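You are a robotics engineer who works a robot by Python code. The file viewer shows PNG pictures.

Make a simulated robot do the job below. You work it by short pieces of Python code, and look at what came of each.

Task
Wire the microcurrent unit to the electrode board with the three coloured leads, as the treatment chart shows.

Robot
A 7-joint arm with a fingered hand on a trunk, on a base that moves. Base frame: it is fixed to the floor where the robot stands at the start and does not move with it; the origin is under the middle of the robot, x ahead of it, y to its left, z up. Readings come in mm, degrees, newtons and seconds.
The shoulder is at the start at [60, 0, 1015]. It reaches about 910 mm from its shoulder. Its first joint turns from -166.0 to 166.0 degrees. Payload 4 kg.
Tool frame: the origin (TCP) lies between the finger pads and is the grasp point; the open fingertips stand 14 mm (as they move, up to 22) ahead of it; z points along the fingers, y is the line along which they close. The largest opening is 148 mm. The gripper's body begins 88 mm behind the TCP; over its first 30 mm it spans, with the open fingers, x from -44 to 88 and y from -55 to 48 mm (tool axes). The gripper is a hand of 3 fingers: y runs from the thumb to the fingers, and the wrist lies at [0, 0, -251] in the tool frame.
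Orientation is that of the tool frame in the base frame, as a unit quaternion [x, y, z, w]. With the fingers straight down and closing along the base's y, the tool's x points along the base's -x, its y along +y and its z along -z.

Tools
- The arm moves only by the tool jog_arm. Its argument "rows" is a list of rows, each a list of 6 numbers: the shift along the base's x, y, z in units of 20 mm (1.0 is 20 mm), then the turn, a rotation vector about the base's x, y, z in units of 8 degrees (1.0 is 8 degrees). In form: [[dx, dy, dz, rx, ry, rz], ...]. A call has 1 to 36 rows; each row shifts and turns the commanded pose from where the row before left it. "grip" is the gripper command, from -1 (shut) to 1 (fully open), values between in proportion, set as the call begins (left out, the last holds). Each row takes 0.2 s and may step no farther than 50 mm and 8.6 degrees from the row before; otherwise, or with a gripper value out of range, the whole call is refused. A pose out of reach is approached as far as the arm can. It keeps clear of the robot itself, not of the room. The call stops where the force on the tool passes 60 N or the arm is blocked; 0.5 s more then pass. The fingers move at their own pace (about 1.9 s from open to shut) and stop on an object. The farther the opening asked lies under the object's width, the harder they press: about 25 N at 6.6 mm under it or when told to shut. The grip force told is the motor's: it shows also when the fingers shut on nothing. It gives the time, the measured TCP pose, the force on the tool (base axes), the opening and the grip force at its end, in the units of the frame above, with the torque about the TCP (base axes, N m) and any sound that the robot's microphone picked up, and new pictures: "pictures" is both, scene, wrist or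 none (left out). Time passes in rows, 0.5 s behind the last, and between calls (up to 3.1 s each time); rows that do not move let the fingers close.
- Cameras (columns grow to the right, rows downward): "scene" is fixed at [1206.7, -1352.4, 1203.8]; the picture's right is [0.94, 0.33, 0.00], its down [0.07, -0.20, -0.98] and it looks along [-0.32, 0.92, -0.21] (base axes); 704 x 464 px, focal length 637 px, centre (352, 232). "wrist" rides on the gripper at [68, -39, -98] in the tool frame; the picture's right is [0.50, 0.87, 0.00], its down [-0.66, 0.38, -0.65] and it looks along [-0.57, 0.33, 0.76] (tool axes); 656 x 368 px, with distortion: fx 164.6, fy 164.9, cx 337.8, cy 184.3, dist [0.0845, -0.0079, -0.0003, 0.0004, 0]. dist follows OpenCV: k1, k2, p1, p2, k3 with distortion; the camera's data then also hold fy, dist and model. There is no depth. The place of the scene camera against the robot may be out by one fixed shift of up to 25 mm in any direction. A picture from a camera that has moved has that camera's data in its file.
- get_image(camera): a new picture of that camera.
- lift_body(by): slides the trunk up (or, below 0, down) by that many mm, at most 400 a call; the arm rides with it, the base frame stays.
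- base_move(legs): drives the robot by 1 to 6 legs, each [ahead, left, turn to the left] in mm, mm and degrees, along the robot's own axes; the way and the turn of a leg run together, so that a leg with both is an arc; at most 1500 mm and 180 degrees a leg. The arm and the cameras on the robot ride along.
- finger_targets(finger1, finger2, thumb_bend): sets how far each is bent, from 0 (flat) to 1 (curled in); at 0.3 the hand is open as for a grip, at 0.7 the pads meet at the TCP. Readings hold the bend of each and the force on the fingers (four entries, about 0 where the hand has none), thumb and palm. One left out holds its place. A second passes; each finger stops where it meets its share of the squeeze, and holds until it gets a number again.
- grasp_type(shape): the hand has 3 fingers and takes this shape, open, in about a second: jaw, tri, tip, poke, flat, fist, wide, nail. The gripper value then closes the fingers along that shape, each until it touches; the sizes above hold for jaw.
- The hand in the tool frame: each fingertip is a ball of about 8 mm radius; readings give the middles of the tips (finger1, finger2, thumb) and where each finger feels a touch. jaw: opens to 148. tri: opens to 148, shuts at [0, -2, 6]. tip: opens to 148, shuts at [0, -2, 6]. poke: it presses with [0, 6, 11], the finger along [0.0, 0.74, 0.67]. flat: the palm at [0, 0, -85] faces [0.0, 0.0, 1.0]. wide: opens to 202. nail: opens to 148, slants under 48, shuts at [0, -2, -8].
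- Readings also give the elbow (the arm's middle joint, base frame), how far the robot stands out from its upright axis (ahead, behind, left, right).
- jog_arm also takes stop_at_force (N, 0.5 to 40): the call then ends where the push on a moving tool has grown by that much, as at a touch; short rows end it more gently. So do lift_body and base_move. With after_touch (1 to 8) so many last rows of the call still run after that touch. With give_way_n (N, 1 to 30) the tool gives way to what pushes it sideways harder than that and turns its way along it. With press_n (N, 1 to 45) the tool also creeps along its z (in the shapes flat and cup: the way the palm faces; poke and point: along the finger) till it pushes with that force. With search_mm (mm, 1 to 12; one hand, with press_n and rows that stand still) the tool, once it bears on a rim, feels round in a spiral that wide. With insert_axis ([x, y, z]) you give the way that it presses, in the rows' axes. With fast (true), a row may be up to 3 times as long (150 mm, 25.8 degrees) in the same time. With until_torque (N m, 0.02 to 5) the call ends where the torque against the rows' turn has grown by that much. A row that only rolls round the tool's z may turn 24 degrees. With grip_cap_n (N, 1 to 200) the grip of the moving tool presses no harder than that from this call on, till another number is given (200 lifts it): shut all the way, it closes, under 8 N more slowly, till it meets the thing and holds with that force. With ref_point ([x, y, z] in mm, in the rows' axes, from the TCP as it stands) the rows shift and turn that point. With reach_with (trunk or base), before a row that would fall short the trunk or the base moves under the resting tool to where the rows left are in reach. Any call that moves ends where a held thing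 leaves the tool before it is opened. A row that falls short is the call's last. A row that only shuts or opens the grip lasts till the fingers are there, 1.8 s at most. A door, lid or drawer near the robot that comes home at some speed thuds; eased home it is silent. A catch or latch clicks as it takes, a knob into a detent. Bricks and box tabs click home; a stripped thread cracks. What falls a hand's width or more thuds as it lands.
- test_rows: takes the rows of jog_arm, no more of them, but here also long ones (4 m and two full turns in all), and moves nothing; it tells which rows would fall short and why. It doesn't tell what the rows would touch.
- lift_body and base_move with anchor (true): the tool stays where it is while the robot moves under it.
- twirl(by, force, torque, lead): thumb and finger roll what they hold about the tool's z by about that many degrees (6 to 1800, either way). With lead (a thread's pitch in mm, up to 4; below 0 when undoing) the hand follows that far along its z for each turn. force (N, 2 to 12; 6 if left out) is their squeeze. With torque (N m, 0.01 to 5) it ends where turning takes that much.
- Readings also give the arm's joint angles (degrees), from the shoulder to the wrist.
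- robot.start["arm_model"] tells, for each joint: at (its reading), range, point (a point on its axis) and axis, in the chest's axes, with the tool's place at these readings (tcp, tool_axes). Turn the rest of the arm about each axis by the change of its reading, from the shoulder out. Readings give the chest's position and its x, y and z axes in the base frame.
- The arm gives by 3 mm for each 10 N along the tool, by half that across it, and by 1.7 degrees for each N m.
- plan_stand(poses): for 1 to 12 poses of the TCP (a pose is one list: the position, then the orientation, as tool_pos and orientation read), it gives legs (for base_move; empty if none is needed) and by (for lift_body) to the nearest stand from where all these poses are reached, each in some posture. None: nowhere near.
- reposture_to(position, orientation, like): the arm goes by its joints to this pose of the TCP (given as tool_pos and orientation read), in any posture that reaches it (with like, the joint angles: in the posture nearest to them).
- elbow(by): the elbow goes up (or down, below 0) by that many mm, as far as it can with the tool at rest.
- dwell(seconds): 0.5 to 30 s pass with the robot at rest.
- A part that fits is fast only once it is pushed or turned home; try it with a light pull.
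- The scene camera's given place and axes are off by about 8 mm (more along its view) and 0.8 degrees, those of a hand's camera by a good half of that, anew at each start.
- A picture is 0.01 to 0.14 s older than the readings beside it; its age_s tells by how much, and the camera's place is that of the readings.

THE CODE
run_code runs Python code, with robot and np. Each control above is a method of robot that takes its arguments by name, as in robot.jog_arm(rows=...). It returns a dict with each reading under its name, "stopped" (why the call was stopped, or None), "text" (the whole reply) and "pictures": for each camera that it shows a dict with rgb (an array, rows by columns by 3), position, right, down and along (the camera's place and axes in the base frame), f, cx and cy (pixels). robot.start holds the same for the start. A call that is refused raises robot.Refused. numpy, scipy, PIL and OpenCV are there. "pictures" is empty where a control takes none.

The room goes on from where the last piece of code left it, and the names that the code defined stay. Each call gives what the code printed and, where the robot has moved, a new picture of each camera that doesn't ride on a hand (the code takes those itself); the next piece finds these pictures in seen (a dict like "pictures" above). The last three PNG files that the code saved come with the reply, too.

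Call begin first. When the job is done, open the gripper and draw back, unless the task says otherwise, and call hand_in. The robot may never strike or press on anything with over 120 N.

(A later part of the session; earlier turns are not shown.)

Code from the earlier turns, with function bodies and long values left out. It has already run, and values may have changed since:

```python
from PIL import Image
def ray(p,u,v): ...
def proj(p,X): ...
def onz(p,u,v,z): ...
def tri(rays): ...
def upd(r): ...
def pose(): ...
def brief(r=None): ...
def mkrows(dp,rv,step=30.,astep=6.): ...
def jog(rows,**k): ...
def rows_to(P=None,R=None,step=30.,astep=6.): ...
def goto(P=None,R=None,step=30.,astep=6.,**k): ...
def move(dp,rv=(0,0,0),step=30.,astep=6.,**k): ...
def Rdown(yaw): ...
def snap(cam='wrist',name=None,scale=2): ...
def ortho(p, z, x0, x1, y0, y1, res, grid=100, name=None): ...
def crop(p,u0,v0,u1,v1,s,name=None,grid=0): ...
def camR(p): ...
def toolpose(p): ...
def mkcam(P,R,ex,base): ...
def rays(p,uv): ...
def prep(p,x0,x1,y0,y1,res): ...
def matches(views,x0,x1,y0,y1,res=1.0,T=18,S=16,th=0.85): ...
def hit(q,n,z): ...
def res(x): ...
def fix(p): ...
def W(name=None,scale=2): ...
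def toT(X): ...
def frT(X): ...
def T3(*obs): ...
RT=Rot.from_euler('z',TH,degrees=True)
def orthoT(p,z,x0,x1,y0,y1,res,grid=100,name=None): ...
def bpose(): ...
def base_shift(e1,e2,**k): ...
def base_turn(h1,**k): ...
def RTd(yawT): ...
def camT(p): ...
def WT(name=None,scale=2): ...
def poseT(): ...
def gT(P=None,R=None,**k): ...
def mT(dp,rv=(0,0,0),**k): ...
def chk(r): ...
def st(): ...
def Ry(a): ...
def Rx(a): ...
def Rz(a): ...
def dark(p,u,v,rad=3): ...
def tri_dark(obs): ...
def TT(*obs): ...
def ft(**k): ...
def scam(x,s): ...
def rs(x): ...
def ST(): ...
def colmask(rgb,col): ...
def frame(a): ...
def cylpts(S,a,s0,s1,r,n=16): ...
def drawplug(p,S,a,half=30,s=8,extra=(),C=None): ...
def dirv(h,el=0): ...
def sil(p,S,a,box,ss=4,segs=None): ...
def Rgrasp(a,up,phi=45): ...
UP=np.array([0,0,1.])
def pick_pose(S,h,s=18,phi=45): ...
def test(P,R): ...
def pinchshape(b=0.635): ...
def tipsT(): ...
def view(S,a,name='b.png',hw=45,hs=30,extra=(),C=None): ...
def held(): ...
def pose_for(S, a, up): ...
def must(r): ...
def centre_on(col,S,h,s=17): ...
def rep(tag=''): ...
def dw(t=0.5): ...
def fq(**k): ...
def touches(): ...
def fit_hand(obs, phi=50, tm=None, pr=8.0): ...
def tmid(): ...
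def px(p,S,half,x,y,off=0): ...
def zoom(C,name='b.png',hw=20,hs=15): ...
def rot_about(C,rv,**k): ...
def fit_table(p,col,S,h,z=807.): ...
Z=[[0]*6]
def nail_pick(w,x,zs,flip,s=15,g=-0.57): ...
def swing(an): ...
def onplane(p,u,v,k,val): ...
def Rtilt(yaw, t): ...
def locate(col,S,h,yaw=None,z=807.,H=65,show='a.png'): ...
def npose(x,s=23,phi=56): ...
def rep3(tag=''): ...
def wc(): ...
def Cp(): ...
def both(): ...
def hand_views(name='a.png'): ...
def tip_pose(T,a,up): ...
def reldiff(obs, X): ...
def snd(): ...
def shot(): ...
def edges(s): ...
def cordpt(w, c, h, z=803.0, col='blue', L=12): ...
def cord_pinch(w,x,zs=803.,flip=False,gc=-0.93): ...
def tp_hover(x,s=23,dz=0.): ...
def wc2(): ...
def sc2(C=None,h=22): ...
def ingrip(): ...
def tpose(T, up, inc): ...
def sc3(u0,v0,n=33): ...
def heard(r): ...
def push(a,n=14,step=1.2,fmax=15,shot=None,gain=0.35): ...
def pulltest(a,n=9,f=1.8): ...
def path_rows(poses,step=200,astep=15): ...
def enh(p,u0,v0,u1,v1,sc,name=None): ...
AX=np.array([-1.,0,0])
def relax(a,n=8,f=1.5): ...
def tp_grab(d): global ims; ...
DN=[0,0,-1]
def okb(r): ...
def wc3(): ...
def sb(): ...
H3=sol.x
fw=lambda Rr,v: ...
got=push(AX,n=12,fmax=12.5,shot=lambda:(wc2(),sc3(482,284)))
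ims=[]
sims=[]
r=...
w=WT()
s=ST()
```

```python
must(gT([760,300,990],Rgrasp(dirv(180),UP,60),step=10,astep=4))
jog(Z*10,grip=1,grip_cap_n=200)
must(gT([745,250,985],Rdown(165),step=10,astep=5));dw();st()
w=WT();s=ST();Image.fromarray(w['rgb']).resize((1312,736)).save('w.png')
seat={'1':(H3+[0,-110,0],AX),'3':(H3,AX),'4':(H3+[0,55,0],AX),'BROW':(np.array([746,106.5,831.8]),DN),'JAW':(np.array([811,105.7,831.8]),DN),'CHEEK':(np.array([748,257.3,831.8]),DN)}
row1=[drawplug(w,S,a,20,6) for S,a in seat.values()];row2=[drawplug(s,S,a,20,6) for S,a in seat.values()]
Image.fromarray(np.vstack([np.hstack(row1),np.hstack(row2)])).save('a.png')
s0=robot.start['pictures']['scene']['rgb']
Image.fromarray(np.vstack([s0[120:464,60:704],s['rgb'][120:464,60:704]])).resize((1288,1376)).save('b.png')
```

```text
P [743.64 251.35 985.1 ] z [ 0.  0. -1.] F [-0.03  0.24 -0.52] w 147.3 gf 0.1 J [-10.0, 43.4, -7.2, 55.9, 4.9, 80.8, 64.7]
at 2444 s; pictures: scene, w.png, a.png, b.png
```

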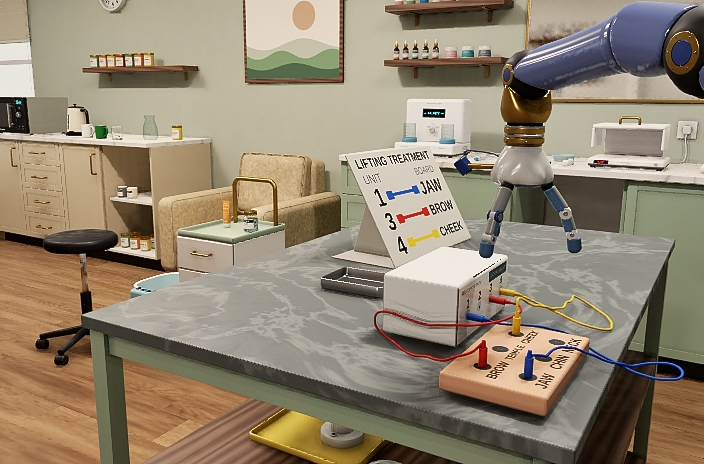

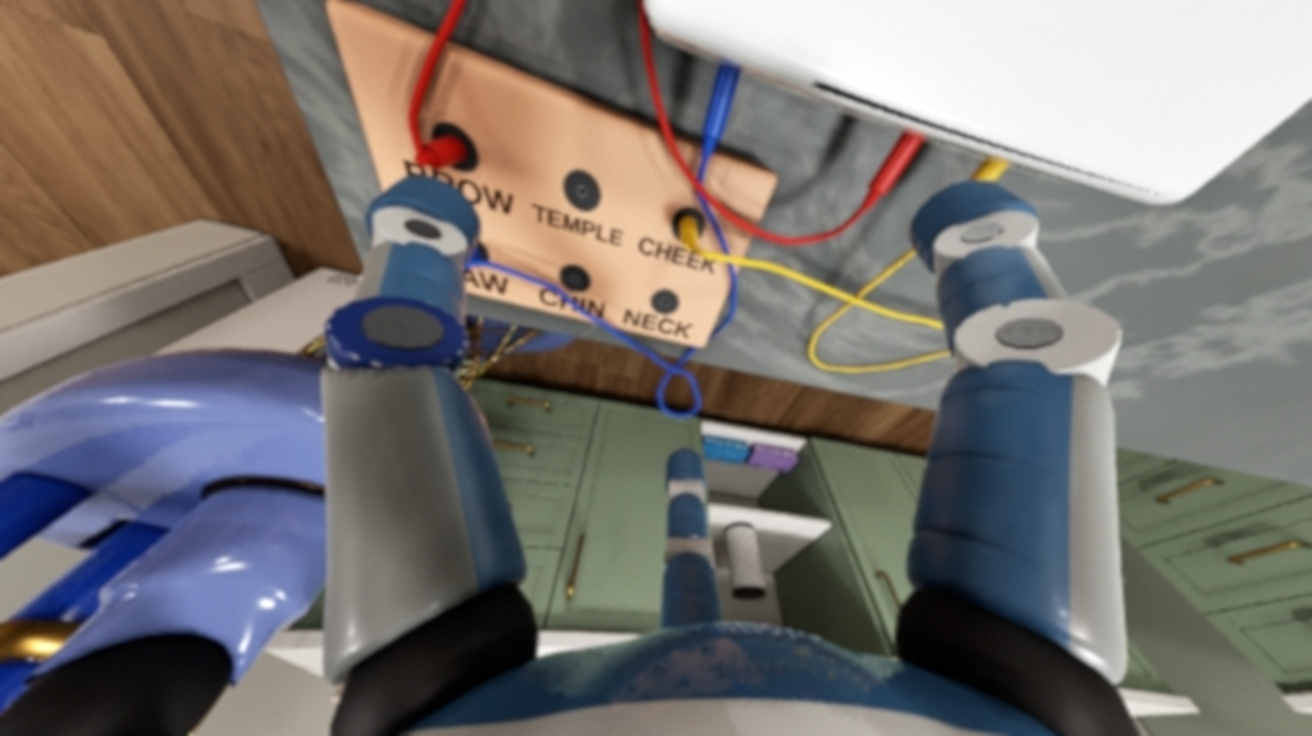

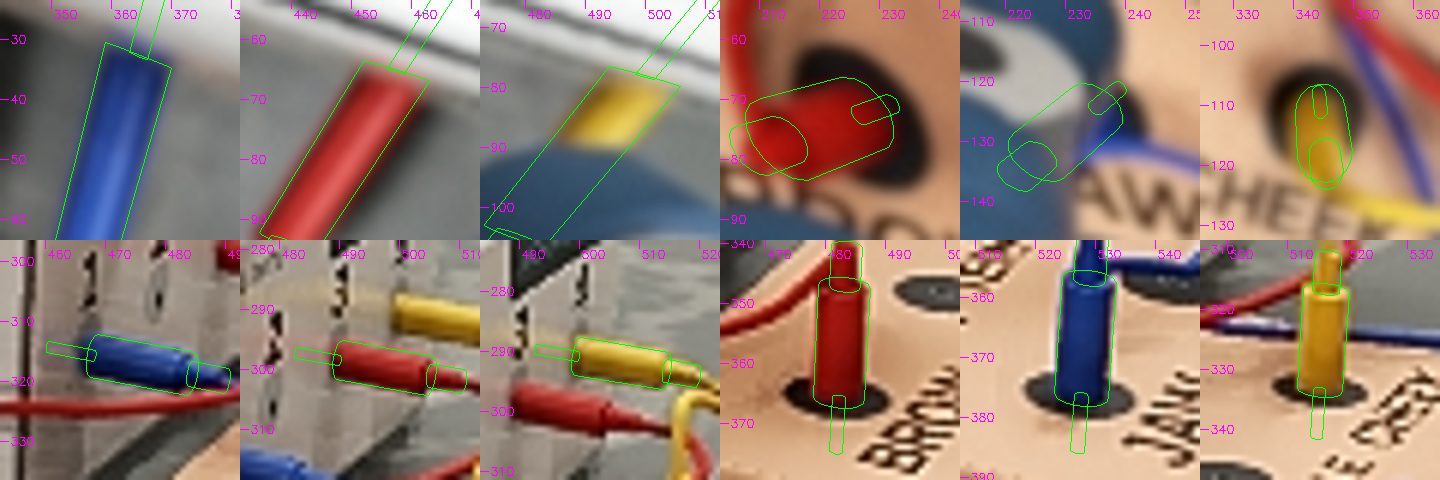

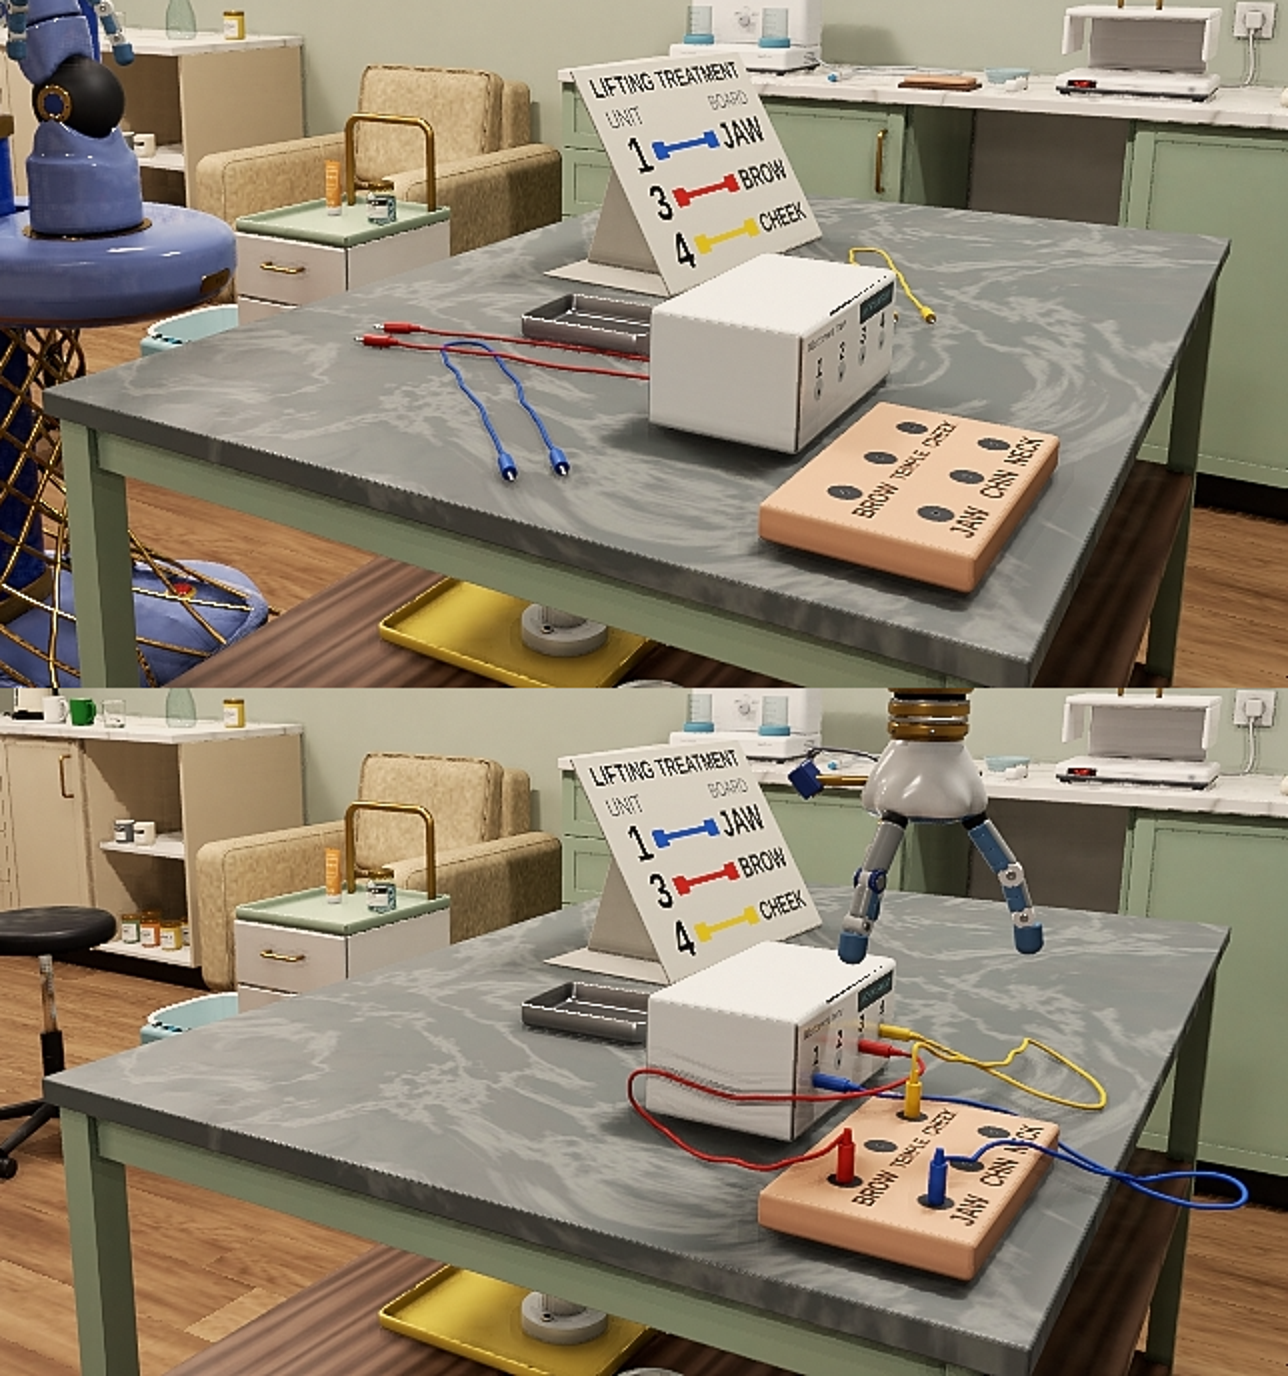

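```python
must(gT([780,230,1100],None,step=15))
must(gT([960,120,1140],Rdown(136),step=20,astep=5));dw(5);st()
s=ST();Image.fromarray(crop(s,335,135,700,425,4,None,1000)).save('b.png')
```

```text
P [ 959.76  120.53 1140.9 ] z [-0. -0. -1.] F [ 0.04 -0.14  0.04] w 147.3 gf 0.1 J [-13.6, -4.7, -11.3, 97.5, -0.7, 87.2, 91.5]
at 2454 s; pictures: scene, b.png
```

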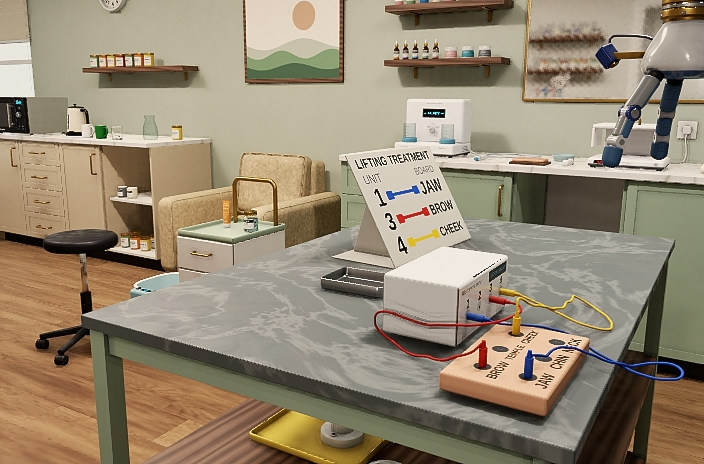

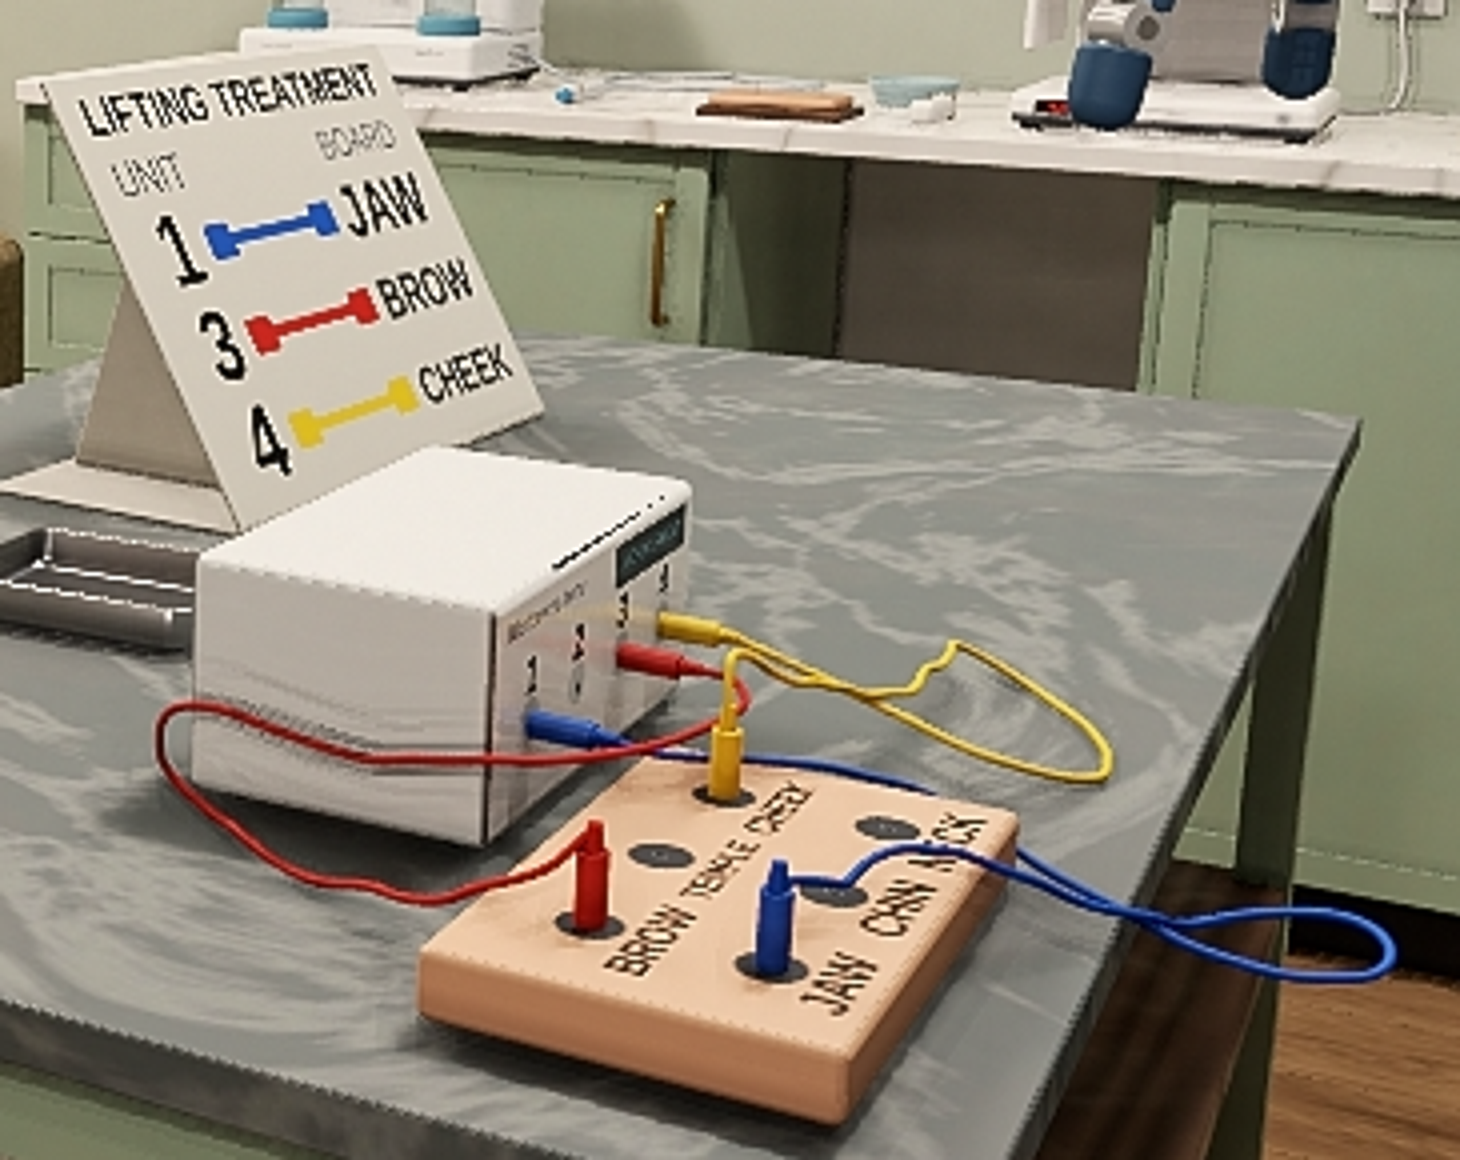

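Request:
hand_in()

```text
Handed in.
```

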